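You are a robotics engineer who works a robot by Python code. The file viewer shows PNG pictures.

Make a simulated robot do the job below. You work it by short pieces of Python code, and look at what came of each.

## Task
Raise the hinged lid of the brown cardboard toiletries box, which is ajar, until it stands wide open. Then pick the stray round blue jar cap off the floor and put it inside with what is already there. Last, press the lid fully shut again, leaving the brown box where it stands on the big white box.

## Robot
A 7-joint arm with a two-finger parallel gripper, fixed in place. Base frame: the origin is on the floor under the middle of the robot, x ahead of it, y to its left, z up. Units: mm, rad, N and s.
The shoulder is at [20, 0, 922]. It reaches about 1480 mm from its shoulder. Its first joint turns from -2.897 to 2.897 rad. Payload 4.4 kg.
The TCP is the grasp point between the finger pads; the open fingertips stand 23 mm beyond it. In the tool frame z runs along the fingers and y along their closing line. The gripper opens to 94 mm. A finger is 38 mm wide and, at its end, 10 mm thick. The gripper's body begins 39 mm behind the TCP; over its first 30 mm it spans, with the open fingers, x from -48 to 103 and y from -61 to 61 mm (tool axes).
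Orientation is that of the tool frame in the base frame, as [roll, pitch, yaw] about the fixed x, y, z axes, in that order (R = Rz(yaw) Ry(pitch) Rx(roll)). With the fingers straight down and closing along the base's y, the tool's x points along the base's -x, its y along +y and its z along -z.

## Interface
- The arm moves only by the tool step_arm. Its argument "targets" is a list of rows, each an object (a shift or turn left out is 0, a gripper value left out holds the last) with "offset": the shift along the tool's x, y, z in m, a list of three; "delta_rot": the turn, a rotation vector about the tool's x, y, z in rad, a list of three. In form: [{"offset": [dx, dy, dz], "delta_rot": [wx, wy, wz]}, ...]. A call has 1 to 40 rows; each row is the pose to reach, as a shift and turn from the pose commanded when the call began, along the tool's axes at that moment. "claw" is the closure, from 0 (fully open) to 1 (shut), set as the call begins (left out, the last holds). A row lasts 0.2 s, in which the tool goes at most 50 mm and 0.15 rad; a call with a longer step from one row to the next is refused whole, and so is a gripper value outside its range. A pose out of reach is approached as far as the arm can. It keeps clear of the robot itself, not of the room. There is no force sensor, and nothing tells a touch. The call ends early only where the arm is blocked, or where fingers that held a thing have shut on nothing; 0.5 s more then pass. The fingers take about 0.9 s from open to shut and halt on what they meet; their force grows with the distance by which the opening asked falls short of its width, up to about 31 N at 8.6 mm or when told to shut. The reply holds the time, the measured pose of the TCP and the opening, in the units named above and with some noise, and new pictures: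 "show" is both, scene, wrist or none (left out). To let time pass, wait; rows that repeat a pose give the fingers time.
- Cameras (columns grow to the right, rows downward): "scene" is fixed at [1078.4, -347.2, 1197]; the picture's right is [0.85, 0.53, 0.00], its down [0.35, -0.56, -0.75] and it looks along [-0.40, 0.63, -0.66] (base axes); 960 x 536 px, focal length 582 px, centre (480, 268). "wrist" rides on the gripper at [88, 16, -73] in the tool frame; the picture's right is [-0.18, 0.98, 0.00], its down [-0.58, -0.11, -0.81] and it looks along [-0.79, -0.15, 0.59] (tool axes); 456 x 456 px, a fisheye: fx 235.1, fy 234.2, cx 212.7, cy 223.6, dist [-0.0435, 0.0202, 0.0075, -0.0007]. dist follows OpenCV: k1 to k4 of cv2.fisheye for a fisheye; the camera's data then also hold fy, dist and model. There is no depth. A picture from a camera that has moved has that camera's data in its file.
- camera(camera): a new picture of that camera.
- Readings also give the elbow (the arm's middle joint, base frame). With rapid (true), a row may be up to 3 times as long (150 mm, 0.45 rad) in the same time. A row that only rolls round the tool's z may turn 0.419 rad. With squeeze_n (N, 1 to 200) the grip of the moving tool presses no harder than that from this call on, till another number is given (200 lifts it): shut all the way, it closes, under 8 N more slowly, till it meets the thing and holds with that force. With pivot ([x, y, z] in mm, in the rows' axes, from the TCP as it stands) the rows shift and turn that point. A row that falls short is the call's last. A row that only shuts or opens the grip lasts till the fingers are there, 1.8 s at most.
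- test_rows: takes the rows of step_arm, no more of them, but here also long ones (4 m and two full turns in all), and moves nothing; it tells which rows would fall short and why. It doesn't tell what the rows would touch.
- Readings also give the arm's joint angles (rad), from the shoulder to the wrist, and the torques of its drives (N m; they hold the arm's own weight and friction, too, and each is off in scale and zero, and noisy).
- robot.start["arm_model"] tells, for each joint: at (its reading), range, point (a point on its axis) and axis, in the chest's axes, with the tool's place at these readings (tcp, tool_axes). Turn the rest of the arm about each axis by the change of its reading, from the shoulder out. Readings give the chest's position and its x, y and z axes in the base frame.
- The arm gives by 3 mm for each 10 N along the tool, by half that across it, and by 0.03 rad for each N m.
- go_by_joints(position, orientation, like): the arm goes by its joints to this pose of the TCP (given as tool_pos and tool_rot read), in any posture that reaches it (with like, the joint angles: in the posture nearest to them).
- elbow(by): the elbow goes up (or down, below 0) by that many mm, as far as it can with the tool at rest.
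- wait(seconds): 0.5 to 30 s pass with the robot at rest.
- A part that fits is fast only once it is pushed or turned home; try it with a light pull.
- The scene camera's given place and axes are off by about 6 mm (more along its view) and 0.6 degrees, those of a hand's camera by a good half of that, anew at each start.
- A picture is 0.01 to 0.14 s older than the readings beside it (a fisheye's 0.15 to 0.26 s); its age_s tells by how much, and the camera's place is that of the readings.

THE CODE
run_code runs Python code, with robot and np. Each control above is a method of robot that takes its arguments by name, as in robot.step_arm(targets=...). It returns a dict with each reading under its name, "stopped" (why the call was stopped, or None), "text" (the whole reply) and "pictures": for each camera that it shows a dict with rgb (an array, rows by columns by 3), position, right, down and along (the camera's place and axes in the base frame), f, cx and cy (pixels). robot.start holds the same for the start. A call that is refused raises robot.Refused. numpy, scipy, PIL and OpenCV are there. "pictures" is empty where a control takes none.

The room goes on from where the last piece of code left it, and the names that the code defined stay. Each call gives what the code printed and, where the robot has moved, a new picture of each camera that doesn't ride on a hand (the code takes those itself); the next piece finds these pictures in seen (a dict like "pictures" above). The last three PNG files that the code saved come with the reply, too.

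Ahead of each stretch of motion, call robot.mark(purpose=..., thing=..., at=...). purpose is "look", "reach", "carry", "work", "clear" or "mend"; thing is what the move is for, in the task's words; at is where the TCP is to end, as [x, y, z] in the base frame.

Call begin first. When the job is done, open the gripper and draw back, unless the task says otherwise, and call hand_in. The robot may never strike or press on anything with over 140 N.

Request:
begin()

```text
The code runs in /workdir/runs/start0.
t: 0.0
tool_pos: [355.3, 707.6, 700.0]
tool_rot: [3.14, 0.001, 3.141]
opening: 93.9
joint angles: [-1.129, 0.459, 0.422, 1.763, 0.002, 0.494, 1.127]
joint torques: [-0.38, -79.18, -28.88, -6.68, -0.21, -1.1, -0.23]
elbow: [208.0, 400.2, 1402.2]
chest position: [0.7, -0.6, 921.5]
chest axes: [[1.0, 0.0, 0.0], [0.0, 1.0, 0.0], [0.0, 0.0, 1.0]]
at 0 s; pictures: scene
```

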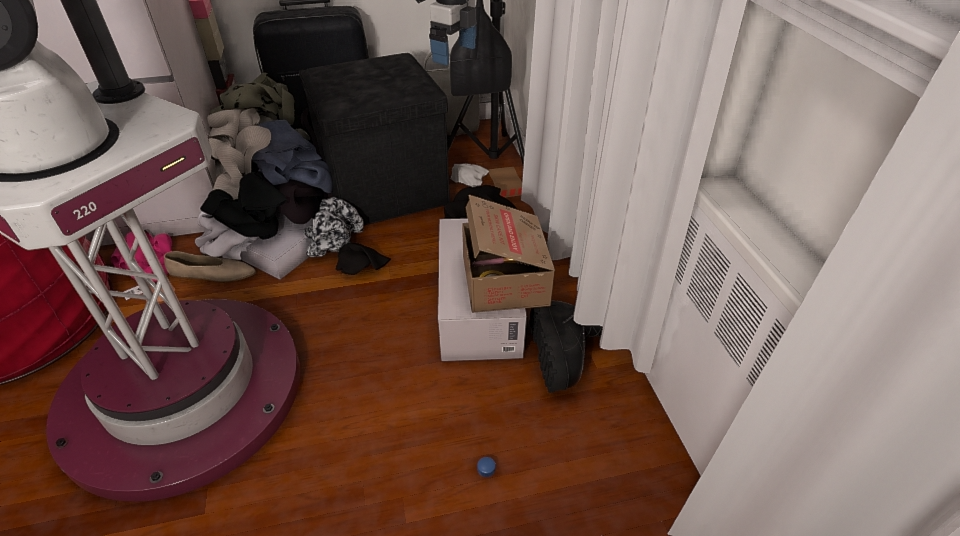

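```python
import cv2, json
from PIL import Image
print({k:(v if k!='pictures' else list(v)) for k,v in robot.start.items()})
s=robot.camera(camera='scene'); w=robot.camera(camera='wrist')
S0=s['pictures']['scene']; W0=w['pictures']['wrist']
for P in (S0,W0): print({k:v for k,v in P.items() if k!='rgb'})
def crop(P,x0,y0,x1,y1,sc,name,grid=10):
    im=P['rgb'][y0:y1,x0:x1].astype(np.uint8)
    im=cv2.resize(im,None,fx=sc,fy=sc,interpolation=cv2.INTER_CUBIC)
    im=np.ascontiguousarray(im)
    if grid:
        for x in range((x0//grid+1)*grid,x1,grid):
            X=int((x-x0+.5)*sc); cv2.line(im,(X,0),(X,8),(255,255,0),1)
            if x%(2*grid)==0: cv2.putText(im,str(x),(X-12,20),0,0.4,(255,255,0),1)
        for y in range((y0//grid+1)*grid,y1,grid):
            Y=int((y-y0+.5)*sc); cv2.line(im,(0,Y),(8,Y),(255,255,0),1)
            if y%(2*grid)==0: cv2.putText(im,str(y),(10,Y+4),0,0.4,(255,255,0),1)
    Image.fromarray(im).save(name)
    return im
crop(S0,420,180,620,400,5,'a.png')
crop(W0,0,0,456,456,2,'b.png',20)
```

```text
{'stopped': None, 'text': 't: 0.0\ntool_pos: [355.3, 707.6, 700.0]\ntool_rot: [3.14, 0.001, 3.141]\nopening: 93.9\njoint angles: [-1.129, 0.459, 0.422, 1.763, 0.002, 0.494, 1.127]\njoint torques: [-0.38, -79.18, -28.88, -6.68, -0.21, -1.1, -0.23]\nelbow: [208.0, 400.2, 1402.2]\nchest position: [0.7, -0.6, 921.5]\nchest axes: [[1.0, 0.0, 0.0], [0.0, 1.0, 0.0], [0.0, 0.0, 1.0]]', 't': 0.0, 'tool_pos': [355.3, 707.6, 700.0], 'tool_rot': [3.14, 0.001, 3.141], 'opening': 93.9, 'joint angles': [-1.129, 0.459, 0.422, 1.763, 0.002, 0.494, 1.127], 'joint torques': [-0.38, -79.18, -28.88, -6.68, -0.21, -1.1, -0.23], 'elbow': [208.0, 400.2, 1402.2], 'chest position': [0.7, -0.6, 921.5], 'chest axes': [[1.0, 0.0, 0.0], [0.0, 1.0, 0.0], [0.0, 0.0, 1.0]], 'pictures':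 ['scene', 'wrist'], 'arm_model': {'at': [-1.12958, 0.45972, 0.42289, 1.76261, 0.00105, 0.49393, 1.12836], 'range': [[-2.86234, 2.86234], [-1.46608, 2.05949], [-0.45379, 1.65806], [0.03491, 2.56563], [-2.86234, 2.86234], [-2.00713, 2.00713], [-3.00197, 3.00197]], 'point': [[20.0, 0.0, -221.9], [20.0, 0.0, 0.0], [84.1, 135.6, 302.9], [208.8, 399.8, 479.8], [267.8, 524.7, 327.5], [354.2, 707.4, -45.6], [354.2, 707.6, -115.6]], 'axis': [[0.0, 0.0, -1.0], [-0.9042, 0.4271, 0.0], [-0.9042, 0.4271, 0.0], [-0.9042, 0.4271, 0.0], [0.2034, 0.4307, -0.8793], [-0.9038, 0.428, 0.0005], [0.0006, 0.0025, -1.0]], 'slides': [False, False, False, False, False, False, False], 'tcp': [354.3, 707.9, -222.6], 'tool_axes': [[-1.0, -0.0002, -0.0006], [-0.0002, 1.0, 0.0025], [0.0006, 0.0025, -1.0]]}}
{'position': array([1078.4, -347.2, 1197. ]), 'right': array([0.8481, 0.5298, 0.    ]), 'down': array([ 0.3515, -0.5626, -0.7483]), 'along': array([-0.3965,  0.6346, -0.6633]), 'f': 581.9, 'cx': 480.0, 'cy': 268.0, 'age_s': 0.107}
{'position': array([265.9, 725. , 771.3]), 'right': array([0.1841, 0.9829, 0.0035]), 'down': array([ 0.5808, -0.1116,  0.8063]), 'along': array([ 0.7929, -0.1464, -0.5915]), 'f': 235.1, 'cx': 212.7, 'cy': 223.6, 'fy': 234.2, 'dist': array([-0.0435,  0.0202,  0.0075, -0.0007]), 'model': 'fisheye', 'age_s': 0.175}
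at 0 s; pictures: a.png, b.png
```

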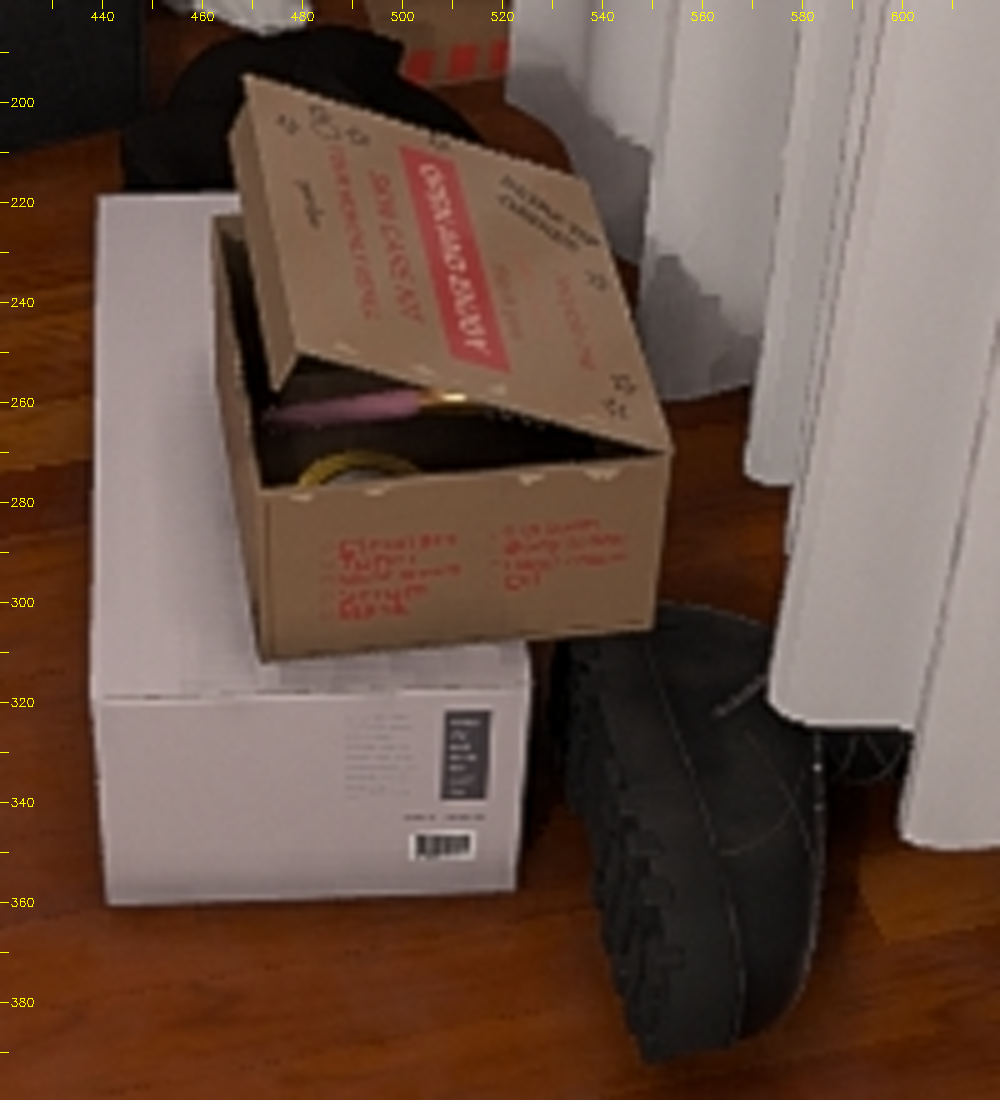

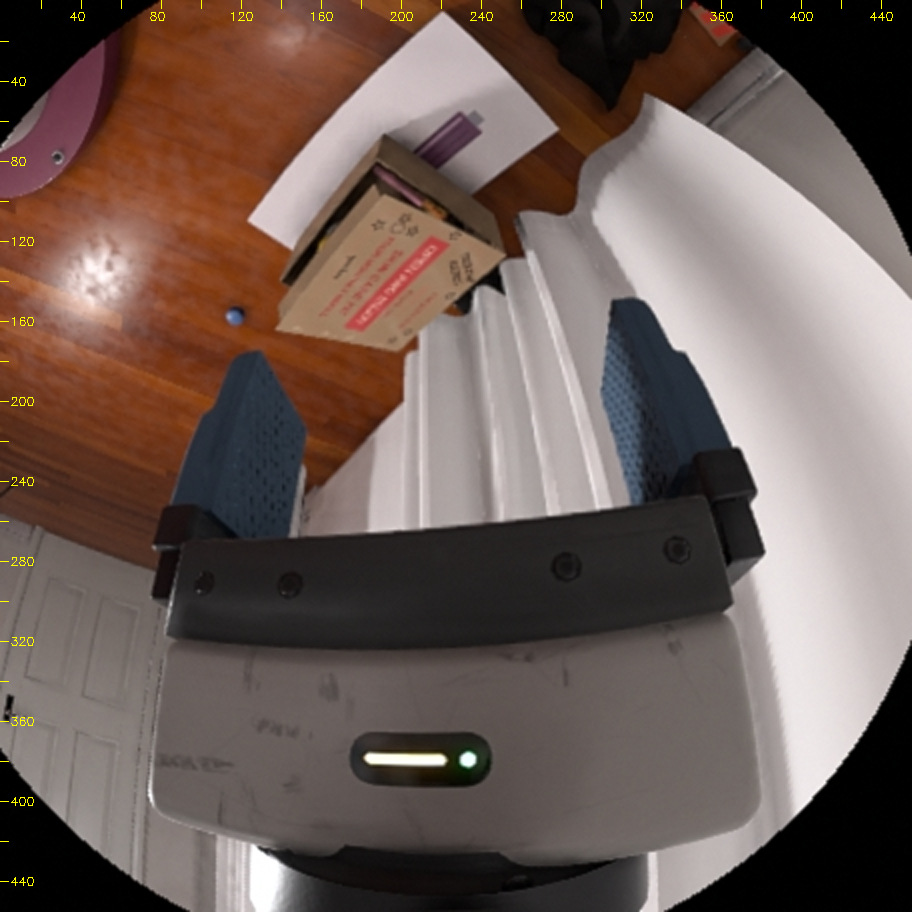

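```python
def avg(cam,n=6):
    L=[robot.camera(camera=cam)['pictures'][cam] for i in range(n)]
    P=dict(L[0]); P['rgb']=np.mean([l['rgb'].astype(float) for l in L],0)
    for k in ('position','right','down','along'): P[k]=np.mean([l[k] for l in L],0)
    return P
S0=avg('scene'); W0=avg('wrist')
def ray(P,u,v):
    if P.get('model')=='fisheye':
        K=np.array([[P['f'],0,P['cx']],[0,P['fy'],P['cy']],[0,0,1.]])
        x=(u-P['cx'])/P['f']; y=(v-P['cy'])/P['fy']; td=np.hypot(x,y); t=td; k=P['dist']
        for i in range(30): t=td/(1+k[0]*t**2+k[1]*t**4+k[2]*t**6+k[3]*t**8)
        d=np.array([x/td*np.sin(t),y/td*np.sin(t),np.cos(t)])
    else: d=np.array([(u-P['cx'])/P['f'],(v-P['cy'])/P['f'],1])
    d=d[0]*np.array(P['right'])+d[1]*np.array(P['down'])+d[2]*np.array(P['along'])
    return np.array(P['position'],float),d/np.linalg.norm(d)
def proj(P,X):
    q=np.array(X,float)-P['position']; x,y,z=q@P['right'],q@P['down'],q@P['along']
    if P.get('model')=='fisheye':
        r=np.hypot(x,y); t=np.arctan2(r,z); k=P['dist']; td=t*(1+k[0]*t**2+k[1]*t**4+k[2]*t**6+k[3]*t**8)
        return np.array([P['cx']+P['f']*td*x/r,P['cy']+P['fy']*td*y/r])
    return np.array([P['cx']+P['f']*x/z,P['cy']+P['f']*y/z])
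def onz(P,u,v,z):
    o,d=ray(P,u,v); return o+d*(z-o[2])/d[2]
def tri(*obs):
    A=np.zeros((3,3));b=np.zeros(3);R=[]
    for P,u,v in obs:
        o,d=ray(P,u,v); M=np.eye(3)-np.outer(d,d); A+=M; b+=M@o; R.append((o,M))
    X=np.linalg.solve(A,b)
    return X.round(1),[round(np.linalg.norm(M@(X-o)),1) for o,M in R]
np.set_printoptions(suppress=True,precision=3)
crop(W0,100,0,300,200,5,'a.png')
crop(S0,450,185,570,325,8,'b.png')
crop(S0,466,447,506,487,16,'c.png')
```

```text
at 0 s; pictures: a.png, b.png, c.png
```

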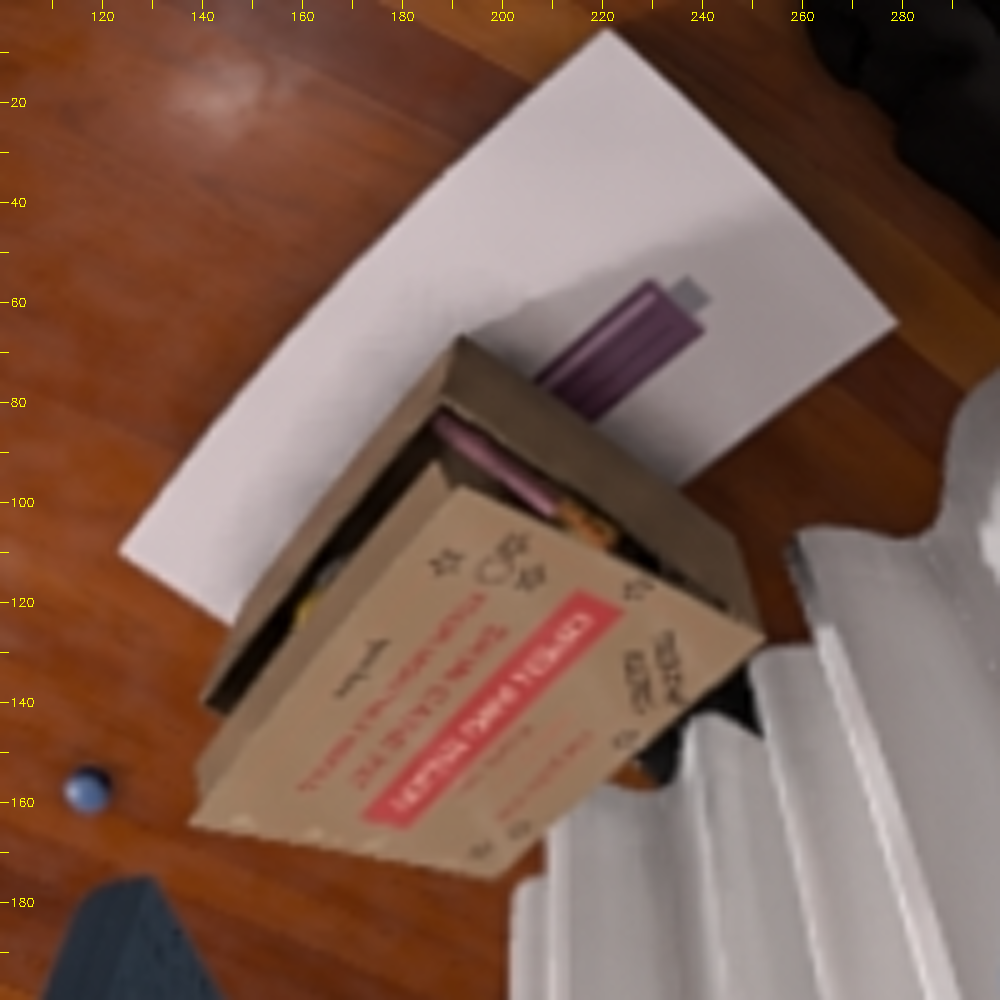

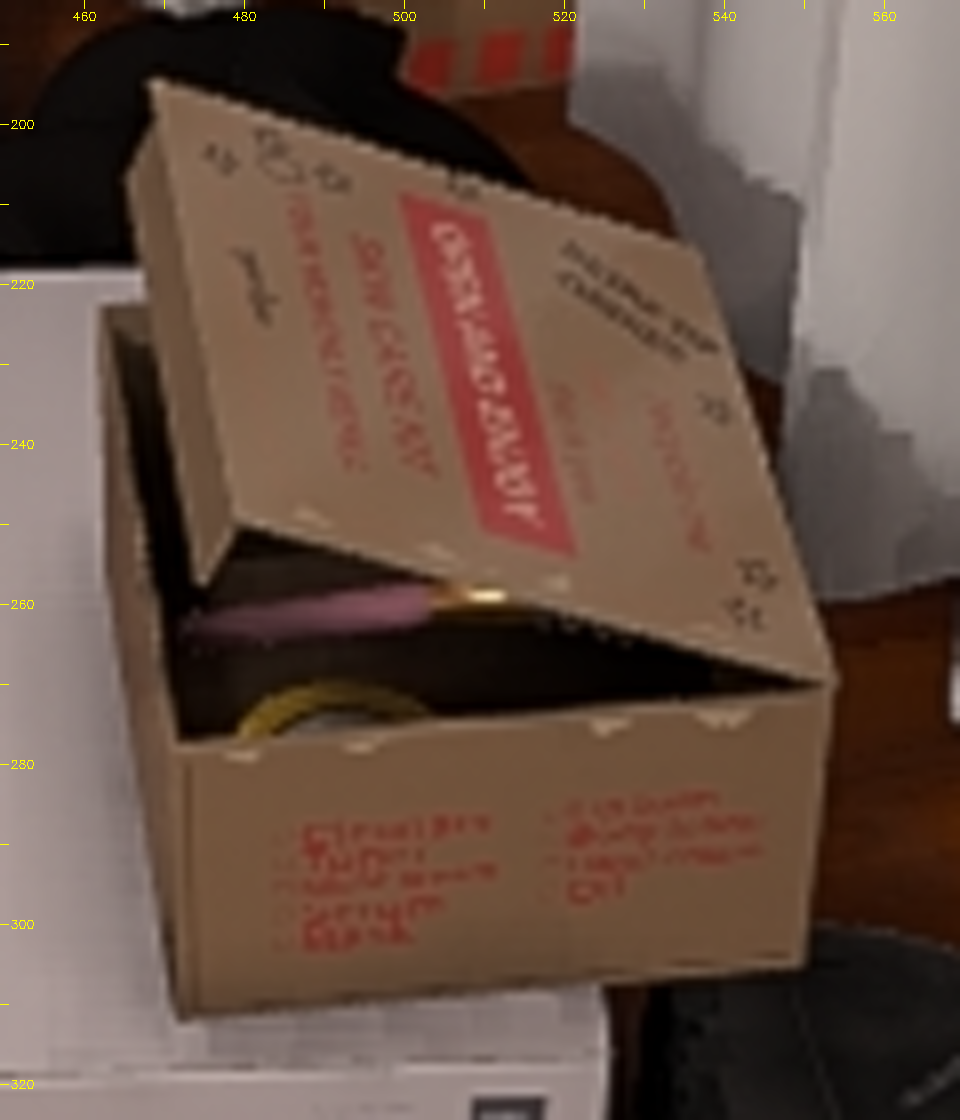

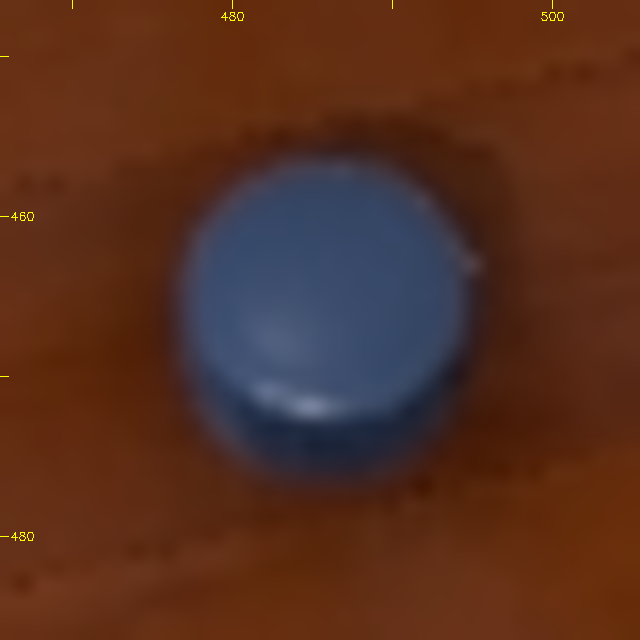

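```python
sb=lambda x,y:(450+x/8-.5,185+y/8-.5)
wa=lambda x,y:(100+x/5-.5,y/5-.5)
sa=lambda x,y:(420+x/5-.5,180+y/5-.5)
C={'lid_far':(sb(151,77),wa(455,486)),'lid_near':(sb(239,519),wa(188,824)),
'hinge_far':(sb(697,249),wa(767,636)),'hinge_near':(sb(836,681),wa(496,879)),
'flap_far':(sb(126,178),wa(436,460)),'flap_near':(sb(200,588),wa(197,772)),
'rim_far':(sb(99,309),wa(443,404)),'rim_near':(sb(176,742),wa(201,700)),
'white_nl':(sa(92,695),wa(118,551)),'white_fl':(sa(99,197),wa(607,28)),
'cap':((485.5,464.5),wa(87,793)),
'red1':(sb(399,193),wa(579,589)),'red2':(sb(482,214),wa(625,609)),'red3':(sb(578,558),wa(402,830)),'red4':(sb(484,533),wa(359,817))}
T={}
for k,(a,b) in C.items():
    T[k],e=tri((S0,*a),(W0,*b)); print(k,T[k],e)
print(onz(S0,*sa(106,905),0),onz(S0,*sa(516,888),0))
for z in (0,10,15,20): print(z,onz(S0,485.7,464.5,z),onz(S0,485.7,468.7,z))
print(np.linalg.norm(onz(S0,476.7,465,15)-onz(S0,495,465,15)))
```

```text
lid_far [417.2 658.  376.1] [np.float64(0.8), np.float64(0.8)]
lid_near [549.5 498.8 368.4] [np.float64(1.2), np.float64(1.2)]
hinge_far [552.9 769.3 292.1] [np.float64(1.9), np.float64(1.9)]
hinge_near [685.3 609.2 288. ] [np.float64(0.3), np.float64(0.3)]
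flap_far [415.8 647.4 344. ] [np.float64(2.1), np.float64(2.1)]
flap_near [539.4 498.4 339.4] [np.float64(3.4), np.float64(3.4)]
rim_far [407.7 645.8 290.8] [np.float64(4.1), np.float64(4.1)]
rim_near [533.9 490.  283.5] [np.float64(1.6), np.float64(1.6)]
white_nl [479.6 425.7 171.7] [np.float64(3.6), np.float64(3.6)]
white_fl [260.3 744.2 183.1] [np.float64(2.7), np.float64(2.7)]
cap [735.2 231.1  23.3] [np.float64(3.3), np.float64(3.3)]
red1 [488.1 690.  339.4] [np.float64(0.3), np.float64(0.3)]
red2 [507.8 706.9 328. ] [np.float64(0.6), np.float64(0.6)]
red3 [612.8 580.  323.7] [np.float64(0.6), np.float64(0.6)]
red4 [590.8 564.9 334.6] [np.float64(0.5), np.float64(0.5)]
[469.529 432.263   0.   ] [646.852 556.586   0.   ]
0 [726.228 240.599   0.   ] [731.589 231.878   0.   ]
10 [729.17  235.689  10.   ] [734.486 227.041  10.   ]
15 [730.642 233.233  15.   ] [735.935 224.622  15.   ]
20 [732.113 230.778  20.   ] [737.383 222.203  20.   ]
40.55233652157027
at 0 s; pictures: none, as the robot has not moved
```

```python
u=np.array([-0.637,0.771,0]);u/=np.linalg.norm(u); n=np.array([u[1],-u[0],0]); Z=np.array([0,0,1.])
H=(T['hinge_far']+T['hinge_near'])/2
loc=lambda X:np.array([(X-H)@n,(X-H)@u,X[2]]).round(1)
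for k in T: print(k,loc(T[k]))
for z in (0,50,100,150):
    print(z,'S',[loc(onz(S0,*p,z))[:2].round().tolist() for p in [(521,200),(548,259),(569,276),(574,321),(600,348),(634,372)]])
    print(z,'W',[loc(onz(W0,*p,z))[:2].round().tolist() for p in [(322,47),(290,85),(286,105),(258,106),(251,130),(237,143),(209,156),(202,176)]])
crop(S0,480,0,760,400,3,'a.png',20)
crop(W0,180,20,400,270,4,'b.png')
```

```text
lid_far [-175.6  104.5  376.1]
lid_near [-175.  -102.5  368.4]
hinge_far [ -0.  103.9 292.1]
hinge_near [   0.  -103.9  288. ]
flap_far [-183.4   97.2  344. ]
flap_near [-183.   -96.4  339.4]
rim_far [-190.6  101.2  290.8]
rim_near [-192.6  -99.3  283.5]
white_nl [-275.4 -114.3  171.7]
white_fl [-241.6  270.9  183.1]
cap [-202.3 -427.1   23.3]
red1 [-100.5   84.   339.4]
red2 [-74.6  84.5 328. ]
red3 [-74.4 -80.2 323.7]
red4 [-101.   -77.8  334.6]
0 S [[65.0, 591.0], [90.0, 261.0], [136.0, 175.0], [104.0, -10.0], [148.0, -116.0], [212.0, -206.0]]
0 W [[80.0, 411.0], [116.0, 229.0], [167.0, 165.0], [98.0, 89.0], [154.0, -2.0], [157.0, -82.0], [115.0, -204.0], [162.0, -310.0]]
50 S [[50.0, 520.0], [74.0, 205.0], [118.0, 122.0], [87.0, -56.0], [130.0, -157.0], [191.0, -243.0]]
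50 W [[58.0, 400.0], [92.0, 231.0], [140.0, 171.0], [76.0, 100.0], [128.0, 14.0], [130.0, -61.0], [92.0, -174.0], [135.0, -274.0]]
100 S [[34.0, 450.0], [57.0, 148.0], [99.0, 69.0], [70.0, -101.0], [110.0, -198.0], [169.0, -280.0]]
100 W [[37.0, 390.0], [69.0, 232.0], [113.0, 177.0], [53.0, 110.0], [102.0, 31.0], [104.0, -39.0], [68.0, -145.0], [109.0, -237.0]]
150 S [[19.0, 380.0], [40.0, 92.0], [81.0, 16.0], [53.0, -146.0], [92.0, -239.0], [148.0, -317.0]]
150 W [[16.0, 380.0], [45.0, 234.0], [86.0, 182.0], [31.0, 121.0], [76.0, 48.0], [78.0, -17.0], [44.0, -115.0], [82.0, -201.0]]
at 0 s; pictures: a.png, b.png
```

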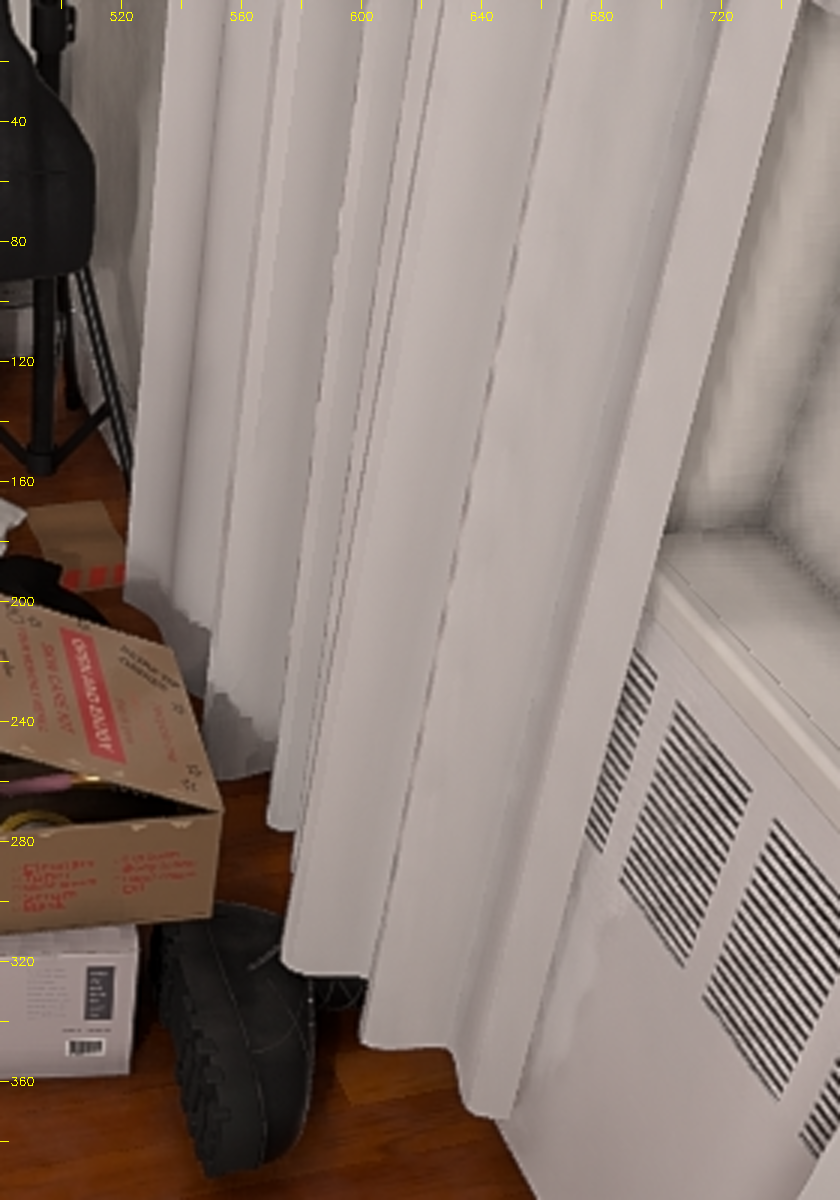

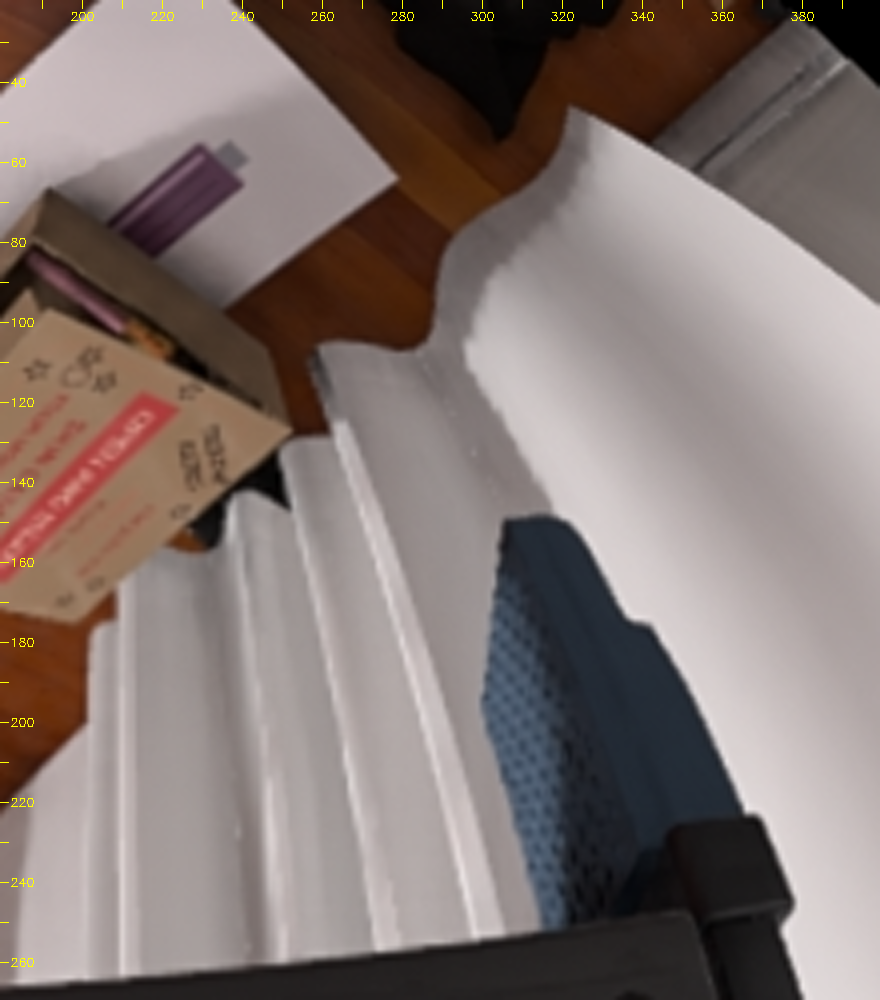

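```python
def plane(P,a,b):
    o,d1=ray(P,*a);_,d2=ray(P,*b);N=np.cross(d1,d2);return o,N/np.linalg.norm(N)
def fold(sa_,sb_,wa_,wb_):
    o1,N1=plane(S0,sa_,sb_);o2,N2=plane(W0,wa_,wb_)
    return [loc(np.linalg.solve(np.array([N1,N2,Z]),[N1@o1,N2@o2,z])).round().tolist() for z in (130,300,480,600,750)]
print(fold((521,200),(536,0),(322,47),(399,95)))
print(fold((548,259),(572,0),(258,106),(298,252)))
print(fold((569,276),(600,0),(250,131),(272,255)))
print(fold((577,285),(616,0),(236,146),(246,258)))
print(fold((574,318),(627,0),(209,160),(209,263)))
print(fold((600,345),(668,0),(202,177),(200,263)))
from scipy.optimize import least_squares
from scipy.spatial.transform import Rotation as Rot
def adj(P,p):
    Q=dict(P);R=Rot.from_rotvec(p[3:]).as_matrix()
    Q['position']=P['position']+p[:3]
    for k in ('right','down','along'):Q[k]=R@P[k]
    return Q
def model(m,ang=None):
    hx,hy,hz,yaw,Wd,L,a,fl,fa,fw,D,hb,rz=m
    if ang is not None:a=ang
    n=np.array([np.cos(yaw),np.sin(yaw),0]);u=np.cross(Z,n);H=np.array([hx,hy,hz])
    r=-np.cos(a)*n+np.sin(a)*Z; t=np.sin(a)*n+np.cos(a)*Z
    f=-np.cos(fa)*t-np.sin(fa)*r
    M={}
    for s,k in((1,'far'),(-1,'near')):
        M['hinge_'+k]=H+s*Wd/2*u; M['lid_'+k]=H+s*Wd/2*u+L*r; M['flap_'+k]=H+s*fw/2*u+L*r+fl*f
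        M['rim_'+k]=H+s*Wd/2*u-D*n+rz*Z; M['botf_'+k]=H+s*Wd/2*u-D*n-hb*Z; M['botb_'+k]=H+s*Wd/2*u-hb*Z
    return M
obsS={k:v[0] for k,v in C.items()};obsW={k:v[1] for k,v in C.items()}
obsS.update(botf_near=sb(179,1022),botb_near=sb(806,967));obsW.update(botf_far=wa(461,333),botb_far=wa(737,537))
free=['white_nl','white_fl','cap','red1','red2','red3','red4']
def res(x):
    m=x[:13];S=adj(S0,x[13:19]);W=adj(W0,x[19:25]);M=model(m)
    for i,k in enumerate(free):M[k]=x[25+3*i:28+3*i]
    r=[(proj(S,M[k])-obsS[k])/.5 for k in obsS]+[(proj(W,M[k])-obsW[k])/.6 for k in obsW]
    r+=[x[13:16]/5,x[16:19]/.008,x[19:22]/3,x[22:25]/.005,[(M['white_nl'][2]-M['white_fl'][2])/1,(m[12]+2)/1]]
    r+=[(proj(S,M['white_nl']*[1,1,0])-sa(106,905))/.7]
    return np.concatenate(r)
x0=np.r_[H,np.arctan2(n[1],n[0]),207,193,.436,32,.1,194,192,112,-2,np.zeros(12),np.concatenate([T[k] for k in free])]
F=least_squares(res,x0,loss='soft_l1');print(F.x[:13],F.x[13:25],F.x[25:].reshape(-1,3),F.fun.round(1))
```

```text
[[19.0, 381.0, 130.0], [22.0, 384.0, 300.0], [25.0, 387.0, 480.0], [28.0, 388.0, 600.0], [30.0, 391.0, 750.0]]
[[47.0, 113.0, 130.0], [45.0, 111.0, 300.0], [43.0, 109.0, 480.0], [42.0, 107.0, 600.0], [40.0, 105.0, 750.0]]
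[[88.0, 35.0, 130.0], [84.0, 34.0, 300.0], [80.0, 34.0, 480.0], [78.0, 33.0, 600.0], [75.0, 33.0, 750.0]]
[[89.0, -32.0, 130.0], [87.0, -34.0, 300.0], [84.0, -36.0, 480.0], [82.0, -36.0, 600.0], [80.0, -38.0, 750.0]]
[[57.0, -131.0, 130.0], [58.0, -131.0, 300.0], [60.0, -131.0, 480.0], [61.0, -131.0, 600.0], [62.0, -131.0, 750.0]]
[[98.0, -222.0, 130.0], [98.0, -220.0, 300.0], [98.0, -217.0, 480.0], [98.0, -215.0, 600.0], [98.0, -213.0, 750.0]]
[629.734 685.158 276.403   0.685 210.23  196.271   0.435  32.145   0.171
 197.198 194.948 119.048  -2.396] [ 1.644  1.366 -2.998 -0.007 -0.007 -0.001 -0.572 -0.481  1.707 -0.002
 -0.001 -0.002] [[487.277 417.852 159.196]
 [262.844 745.073 159.143]
 [744.079 221.71   14.932]
 [496.979 686.611 323.92 ]
 [517.041 703.859 312.574]
 [623.261 573.469 312.726]
 [600.916 557.962 323.581]] [-0.2  1.1 -0.8 -0.9 -0.4  0.6  0.5  0.2  0.3 -0.3  0.9 -0.3  0.5 -1.5
  0.4  0.7 -0.   0.1 -0.3 -0.1  0.  -0.   0.1 -0.  -0.3  0.1 -0.5  0.2
 -0.   0.   0.3  0.3 -0.4 -0.3  0.6  0.3  0.3  0.1 -0.4  0.9  0.4 -0.3
 -0.1 -0.4 -0.7 -1.4 -0.8 -2.8 -0.5  2.3 -0.   0.   0.1  0.2 -0.1 -0.1
 -0.1 -0.1  0.2  0.2  0.6  0.4  0.1  0.   0.  -0.4 -0.1  0.3  0.3  0.3
 -0.6 -0.9 -0.9 -0.2 -0.2 -0.2  0.6 -0.5 -0.2 -0.5  0.1 -0.4  0.  -0.2]
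at 0 s; pictures: none, as the robot has not moved
```

```python
from scipy.spatial.transform import Slerp
rd=[robot.camera(camera='scene') for i in range(10)]
print(rd[0].keys())
def pose_avg(k=8):
    rd=[robot.camera(camera='scene') for i in range(k)]
    return np.mean([r['tool_pos'] for r in rd],0),Rot.from_euler('xyz',[r['tool_rot'] for r in rd]).mean(),np.mean([r['joint torques'] for r in rd],0),np.mean([r['joint angles'] for r in rd],0)
try:
    p0,R0,_,_=pose_avg(12)
except Exception as e:
    print(e); p0=np.array(robot.start['tool_pos']);R0=Rot.from_euler('xyz',robot.start['tool_rot'])
print(p0,R0.as_matrix())
cmd=[p0,R0]
def Rphi(phi):
    phi=np.radians(phi);z=np.cos(phi)*n-np.sin(phi)*Z
    return Rot.from_matrix(np.array([u,np.cross(z,u),z]).T)
def G(a,b,c): return H+a*n+b*u+c*Z
def sample(way,v=42,w=0.125,blend=0):
    # way: list of (pos,Rot) after the present command; eased, optionally with rounded corners
    P=np.array([cmd[0]]+[x[0] for x in way],float);R=Rot.concatenate([cmd[1]]+[x[1] for x in way])
    c=[max(np.linalg.norm(P[i+1]-P[i])/v,(R[i].inv()*R[i+1]).magnitude()/w,1e-4) for i in range(len(P)-1)]
    s=np.r_[0,np.cumsum(c)];sl=Slerp(s,R)
    N=int(np.ceil(s[-1]+1.0)) if s[-1]>1 else (2 if s[-1]>.5 else 1)
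    wt=np.ones(N)
    if N>=6: N+=1;wt=np.ones(N);wt[[0,-1]]=.3;wt[[1,-2]]=.7
    elif N>=3: wt[[0,-1]]=.5
    ss=np.minimum(np.cumsum(wt)/wt.sum()*s[-1],s[-1]);out=[]
    for t in ss:
        h=min(blend,t,s[-1]-t);tt=np.linspace(t-h,t+h,9)
        out.append((np.array([np.interp(tt,s,P[:,j]).mean() for j in range(3)]),sl(t)))
    return out
def rows(poses): return [{'offset':(cmd[1].inv().apply(p-cmd[0])/1000).tolist(),'delta_rot':(cmd[1].inv()*R).as_rotvec().tolist()} for p,R in poses]
def run(poses,**kw):
    r=robot.step_arm(targets=rows(poses),**kw);cmd[:]=poses[-1]
    print(r['text']);print('stopped',r['stopped'],'err',np.array(r['tool_pos'])-cmd[0],(cmd[1].inv()*Rot.from_euler('xyz',r['tool_rot'])).as_rotvec());return r
R1=Rphi(35);pre=G(-180,-10,63)-65*R1.as_matrix()[:,2]
ps=sample([(pre,R1)]);print(len(ps),pre)
print(robot.test_rows(targets=rows(ps))['text'])
```

```text
dict_keys(['stopped', 'text', 'taken', 'pictures'])
'tool_pos'
[355.3 707.6 700. ] [[-1.     0.001  0.001]
 [ 0.001  1.     0.002]
 [-0.001  0.002 -1.   ]]
13 [445.656 532.979 390.332]
would fall short: row 7, 8, 9, 10, 11, 12, 13 (row 7: joint 3 at its end (1 is at the shoulder); short by 18.0 mm and 0.07 rad; another posture of the arm reaches the last pose)
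at 0 s; pictures: scene
```

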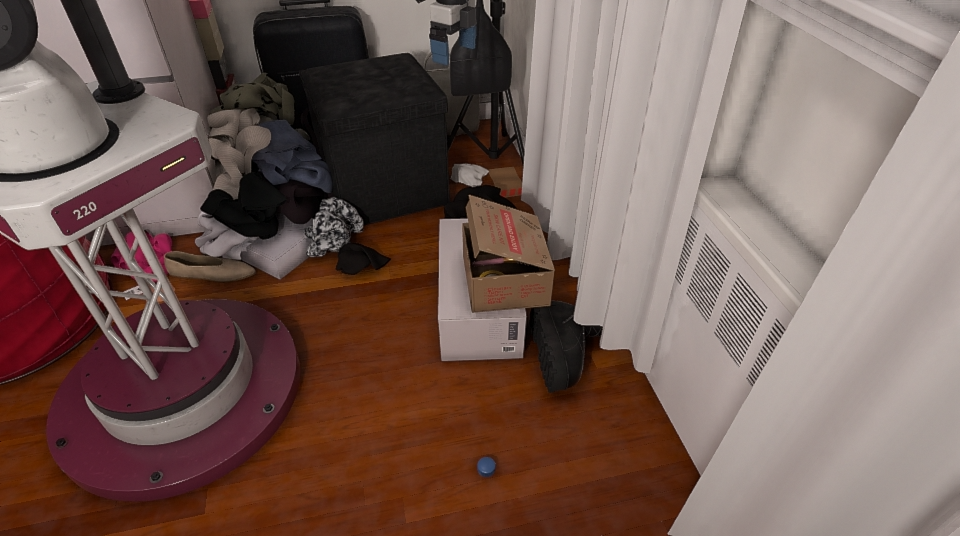

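```python
AM=robot.start['arm_model'];q0=np.array(AM['at']);rng=np.array(AM['range']);CH=np.array([0,0,922.])
def fk(q):
    R=np.eye(3);t=np.zeros(3);pts=[]
    for i in range(7):
        p=np.array(AM['point'][i]);a=np.array(AM['axis'][i]);a=a/np.linalg.norm(a)
        pts.append(R@p+t+CH);Ri=Rot.from_rotvec(a*(q[i]-q0[i])).as_matrix()
        t=t+R@(p-Ri@p);R=R@Ri
    return R@np.array(AM['tcp'])+t+CH,Rot.from_matrix(R@np.array(AM['tool_axes']).T),np.array(pts)
def ik(p,R,qi,fix=None):
    def f(q):
        a,b,_=fk(q);r=[(a-p)/100,(b*R.inv()).as_rotvec(),(q-qi)*1e-3]
        if fix:r.append([q[fix[0]]-fix[1]])
        return np.concatenate(r)
    s=least_squares(f,np.clip(qi,rng[:,0]+1e-3,rng[:,1]-1e-3),bounds=(rng[:,0],rng[:,1]));return s.x,np.abs(s.fun[:6]).max()
q=q0.copy()
for i,(p,R) in enumerate(ps):
    q,e=ik(p,R,q);print(i+1,p.round(),q,round(e,3), ik(p,R,q,(1,q0[1])))
Rd=Rphi(90)
for nm,p,R in (('pre',pre,R1),('top',G(25,-10,192),Rphi(62)),('cap',np.array([735,230,26.]),Rd)):
    for j3 in (-.45,0,.42,.8,1.2,1.6):
        qq,e=ik(p,R,q,(2,j3));print(nm,qq,round(e,3),fk(qq)[2][3].round())
```

```text
1 [358. 703. 692.] [-1.123  0.458  0.434  1.77  -0.001  0.451  1.146] 0.0 (array([-1.123,  0.46 ,  0.43 ,  1.772, -0.001,  0.451,  1.146]), np.float64(2.3416548783296207e-09))
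2 [364. 692. 672.] [-1.11   0.456  0.46   1.787 -0.005  0.347  1.189] 0.0 (array([-1.11 ,  0.46 ,  0.454,  1.791, -0.005,  0.346,  1.189]), np.float64(5.4939023417382985e-09))
3 [372. 676. 644.] [-1.093  0.457  0.502  1.804 -0.034  0.198  1.273] 0.0 (array([-1.093,  0.46 ,  0.497,  1.808, -0.034,  0.197,  1.274]), np.float64(3.5086272949513822e-09))
4 [380. 660. 616.] [-1.075  0.389  0.673  1.735 -0.199  0.076  1.494] 0.0 (array([-1.075,  0.46 ,  0.55 ,  1.813, -0.3  ,  0.051,  1.595]), np.float64(4.158069342417653e-06))
5 [388. 644. 587.] [-1.058  0.507  0.533  1.856  0.236 -0.116  1.117] 0.0 (array([-1.058,  0.46 ,  0.614,  1.805,  0.275, -0.1  ,  1.078]), np.float64(6.455062961825889e-07))
6 [396. 628. 559.] [-1.041  0.518  0.591  1.846  0.165 -0.262  1.247] 0.0 (array([-1.041,  0.46 ,  0.688,  1.784,  0.18 , -0.241,  1.232]), np.float64(1.1446377590207401e-07))
7 [405. 612. 531.] [-1.025  0.541  0.638  1.835  0.156 -0.409  1.318] 0.0 (array([-1.025,  0.46 ,  0.771,  1.75 ,  0.169, -0.377,  1.304]), np.float64(7.6087599887309e-08))
8 [413. 596. 503.] [-1.01   0.57   0.683  1.818  0.162 -0.553  1.378] 0.0 (array([-1.01 ,  0.46 ,  0.863,  1.701,  0.175, -0.506,  1.362]), np.float64(8.278287054963584e-08))
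9 [421. 581. 475.] [-0.994  0.606  0.726  1.793  0.175 -0.693  1.434] 0.0 (array([-0.994,  0.46 ,  0.961,  1.638,  0.19 , -0.628,  1.414]), np.float64(1.1381128615539638e-07))
10 [429. 565. 447.] [-0.98   0.647  0.768  1.76   0.193 -0.827  1.49 ] 0.0 (array([-0.98 ,  0.46 ,  1.067,  1.56 ,  0.211, -0.74 ,  1.465]), np.float64(1.5376339490558166e-07))
11 [437. 549. 418.] [-0.966  0.693  0.807  1.721  0.216 -0.955  1.547] 0.0 (array([-0.966,  0.46 ,  1.179,  1.466,  0.237, -0.841,  1.514]), np.float64(2.0605689599051402e-07))
12 [443. 538. 399.] [-0.956  0.727  0.832  1.689  0.234 -1.039  1.588] 0.0 (array([-0.956,  0.46 ,  1.261,  1.389,  0.257, -0.905,  1.547]), np.float64(2.5351853992106045e-07))
13 [446. 533. 390.] [-0.952  0.743  0.842  1.675  0.243 -1.074  1.605] 0.0 (array([-0.952,  0.46 ,  1.298,  1.354,  0.267, -0.93 ,  1.561]), np.float64(2.774102352987029e-07))
pre [-0.952  1.442 -0.45   2.394  0.229 -1.198  1.638] 0.0 [ 394.  525. 1109.]
pre [-0.952  1.221  0.     2.177  0.228 -1.209  1.641] 0.0 [ 398.  531. 1108.]
pre [-0.952  0.992  0.42   1.942  0.232 -1.165  1.63 ] 0.0 [ 382.  509. 1112.]
pre [-0.952  0.768  0.8    1.703  0.242 -1.085  1.609] 0.0 [ 352.  467. 1117.]
pre [-0.952  0.521  1.2    1.425  0.26  -0.965  1.572] 0.0 [ 307.  403. 1116.]
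pre [-0.952  0.27   1.6    1.121  0.295 -0.815  1.517] 0.0 [ 251.  325. 1101.]
top [-0.855  1.277 -0.45   1.984  0.47  -0.171  1.253] 0.0 [ 417.  457. 1213.]
top [-0.855  1.051  0.     1.77   0.445 -0.18   1.278] 0.0 [ 421.  461. 1215.]
top [-0.855  0.839  0.42   1.522  0.563 -0.144  1.158] 0.0 [ 406.  444. 1205.]
top [-0.855  0.65   0.8    1.255  1.028 -0.09   0.69 ] 0.0 [ 378.  412. 1183.]
top [-0.855  0.467  1.2    0.92   2.321 -0.105 -0.608] 0.0 [ 338.  365. 1143.]
top [-0.855  0.328  1.6    0.499 -0.325  0.243  2.032] 0.0 [ 288.  308. 1078.]
cap [-0.311  1.873 -0.45   1.658 -0.     0.061  1.192] 0.0 [652. 203. 823.]
cap [-0.311  1.644  0.     1.447 -0.     0.051  1.192] 0.0 [658. 205. 824.]
cap [-0.311  1.445  0.42   1.185 -0.     0.093  1.192] 0.0 [634. 197. 820.]
cap [-0.311  1.284  0.8    0.884 -0.     0.174  1.192] 0.0 [586. 182. 809.]
cap [-0.311  1.161  1.2    0.469 -0.     0.312  1.192] 0.0 [508. 157. 782.]
cap [-0.311  1.137  1.512  0.035 -0.     0.423  1.192] 0.033 [423. 130. 743.]
at 0 s; pictures: none, as the robot has not moved
```

```python
def inplane(p,phi,xdir):
    e=np.array([p[0]-20,p[1],0]);e/=np.linalg.norm(e);phi=np.radians(phi)
    z=np.cos(phi)*e-np.sin(phi)*Z;x=xdir-z*(xdir@z);x/=np.linalg.norm(x)
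    return Rot.from_matrix(np.array([x,np.cross(z,x),z]).T)
for f,ph in ((.5,60),(.45,55),(.65,52)):
    pm=p0+(pre-p0)*f;xm=Slerp([0,1],Rot.concatenate([R0,R1]))(f).as_matrix()[:,0]
    ps=sample([(pm,inplane(pm,ph,xm)),(pre,R1)]);print(len(ps),robot.test_rows(targets=rows(ps))['text'])
qp,_=ik(pre,R1,q,(2,.42))
for t in np.linspace(0,1,9):
    a,b,_=fk(q0+(qp-q0)*t);print(loc(a),b.as_matrix()[:,2])
```

```text
13 every row is in reach
13 every row is in reach
13 would fall short: row 7, 8, 9, 10, 11, 12, 13 (row 7: joint 3 at its end (1 is at the shoulder); short by 21.0 mm and 0.07 rad; another posture of the arm reaches the last pose)
[-192.3  183.   699.4] [ 0.001  0.003 -1.   ]
[-181.9  170.2  642.4] [ 0.047  0.112 -0.993]
[-175.3  153.2  590.1] [ 0.107  0.213 -0.971]
[-172.8  132.5  543. ] [ 0.181  0.301 -0.936]
[-174.7  108.2  501.2] [ 0.265  0.376 -0.888]
[-181.5   80.9  464.9] [ 0.356  0.435 -0.827]
[-193.4   51.5  434.2] [ 0.45   0.478 -0.754]
[-210.7   20.9  409.4] [ 0.544  0.506 -0.669]
[-233.2  -10.   390.3] [ 0.631  0.522 -0.574]
at 0 s; pictures: scene
```

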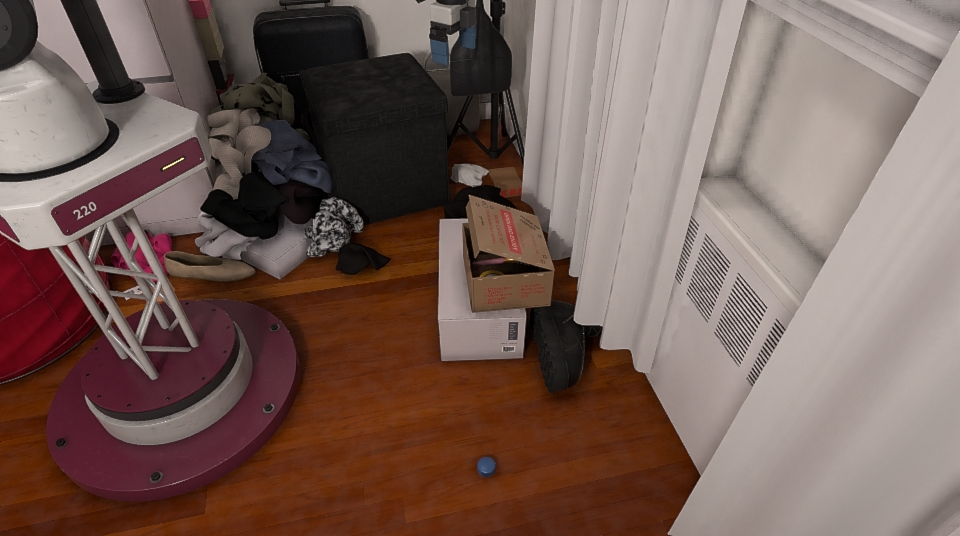

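```python
f,ph=.5,60
pm=p0+(pre-p0)*f;xm=Slerp([0,1],Rot.concatenate([R0,R1]))(f).as_matrix()[:,0]
ps=sample([(pm,inplane(pm,ph,xm)),(pre,R1)])
arc=[(G(-190*np.cos(a),-10,190*np.sin(a)),Rphi(ph)) for a,ph in zip(np.radians(np.linspace(20,98,8)),np.linspace(35,58,8))]
t=robot.test_rows(targets=rows(ps+arc))['text'];print(t)
if 'every row' in t:
    robot.mark(purpose='reach',thing='lid of the brown cardboard box',at=pre.tolist())
    r=run(ps,claw=0.5)
    S1=avg('scene');W1=avg('wrist')
    crop(W1,0,0,456,456,2,'a.png',20);crop(S1,400,160,570,325,6,'b.png')
```

```text
every row is in reach
t: 4.1
tool_pos: [444.3, 532.5, 390.8]
tool_rot: [2.183, 0.002, 2.262]
opening: 47.3
joint angles: [-0.953, 0.319, 1.518, 1.187, 0.29, -0.846, 1.527]
joint torques: [-0.56, -62.93, -23.9, 0.16, -0.22, -2.42, -0.27]
elbow: [262.7, 341.1, 1106.6]
joints allow a turn about the tool's z of: [1.396, -4.538]
chest position: [0.7, -0.6, 921.5]
chest axes: [[1.0, 0.0, 0.0], [0.0, 1.0, 0.0], [0.0, 0.0, 1.0]]
stopped None err [-1.356 -0.479  0.468] [ 0.001 -0.001 -0.002]
at 4 s; pictures: scene, a.png, b.png
```

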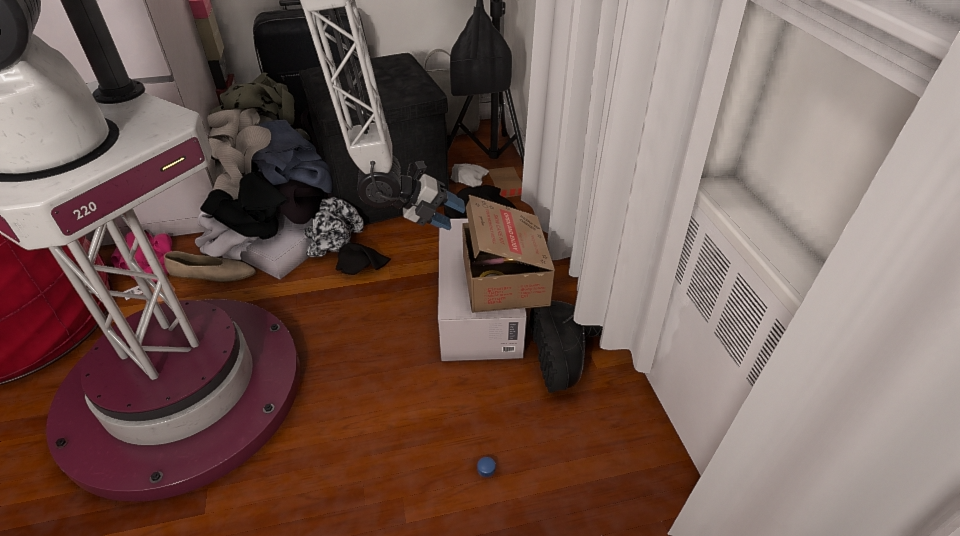

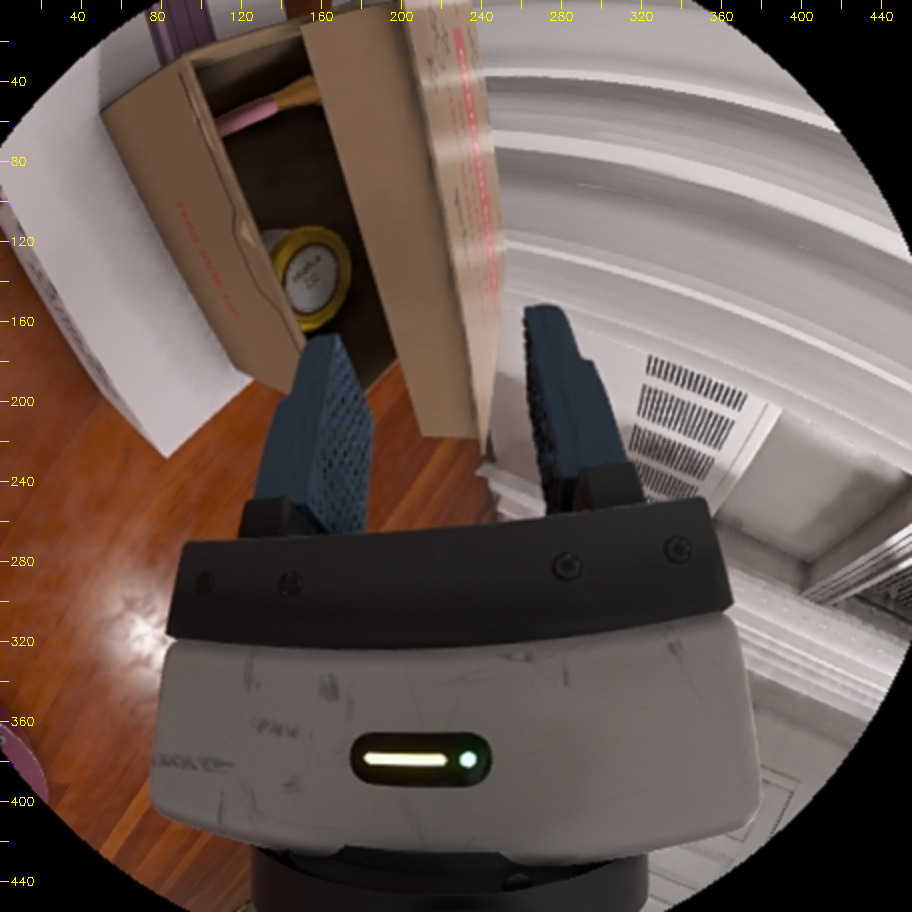

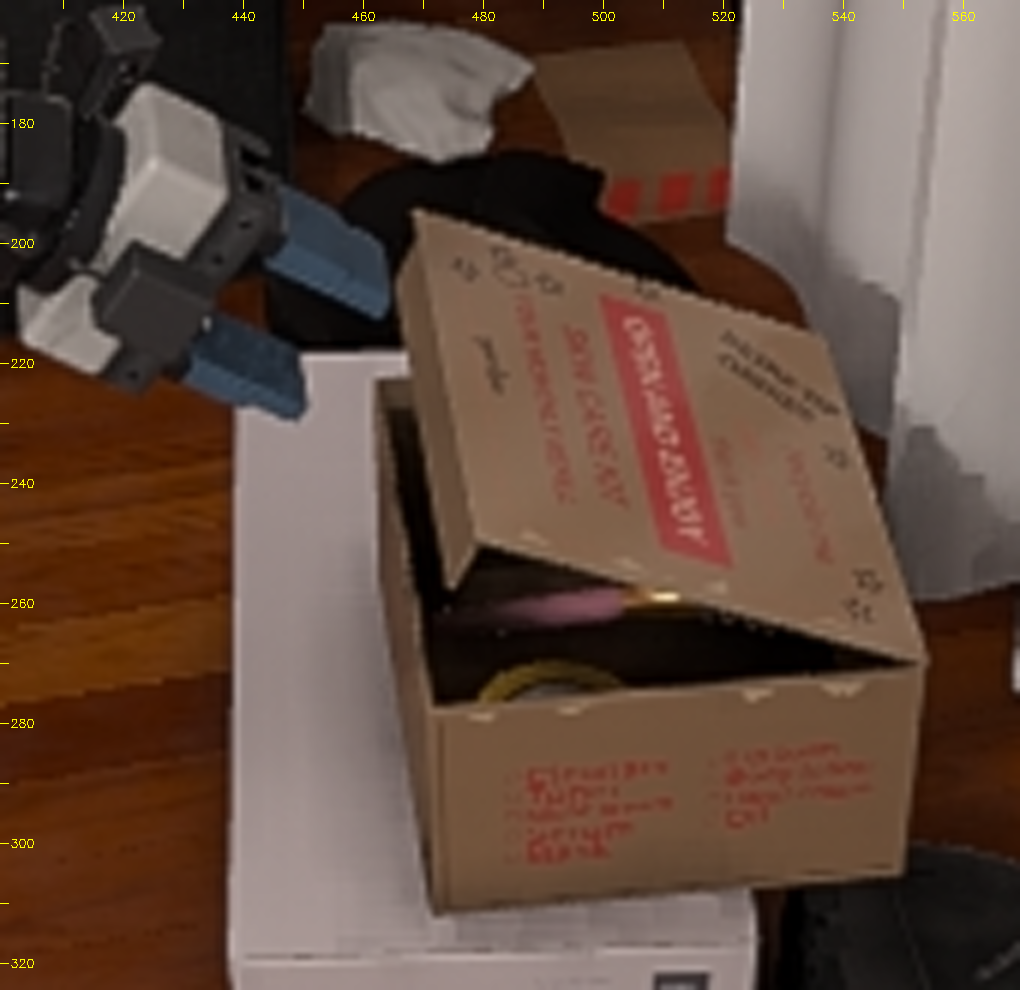

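```python
crop(W1,30,0,280,250,4,'a.png')
for k in T: print(k,proj(W1,T[k]).round(1),proj(W1,model(F.x[:13]).get(k,T[k])).round(1))
```

```text
lid_far [215.  -39.6] [195.  -17.2]
lid_near [247.2 220.8] [241.  222.7]
hinge_far [240.8 -14.1] [233.2  -6.3]
hinge_near [256.4 121.3] [251.9 124.4]
flap_far [158.9 -10.3] [147.8   7.5]
flap_near [216.9 212. ] [210.7 213.7]
rim_far [97.  11.9] [90.8 23.5]
rim_near [170.9 202.1] [170.6 206. ]
white_nl [ 81.5 225.8] [ 81.5 225.8]
white_fl [-76.  -88.2] [-76.  -88.2]
cap [140.8 250.8] [140.8 250.8]
red1 [235.3  -0.4] [235.3  -0.4]
red2 [238.7  -0.7] [238.7  -0.7]
red3 [253.8 137.2] [253.8 137.2]
red4 [251.4 149.3] [251.4 149.3]
at 4 s; pictures: a.png
```

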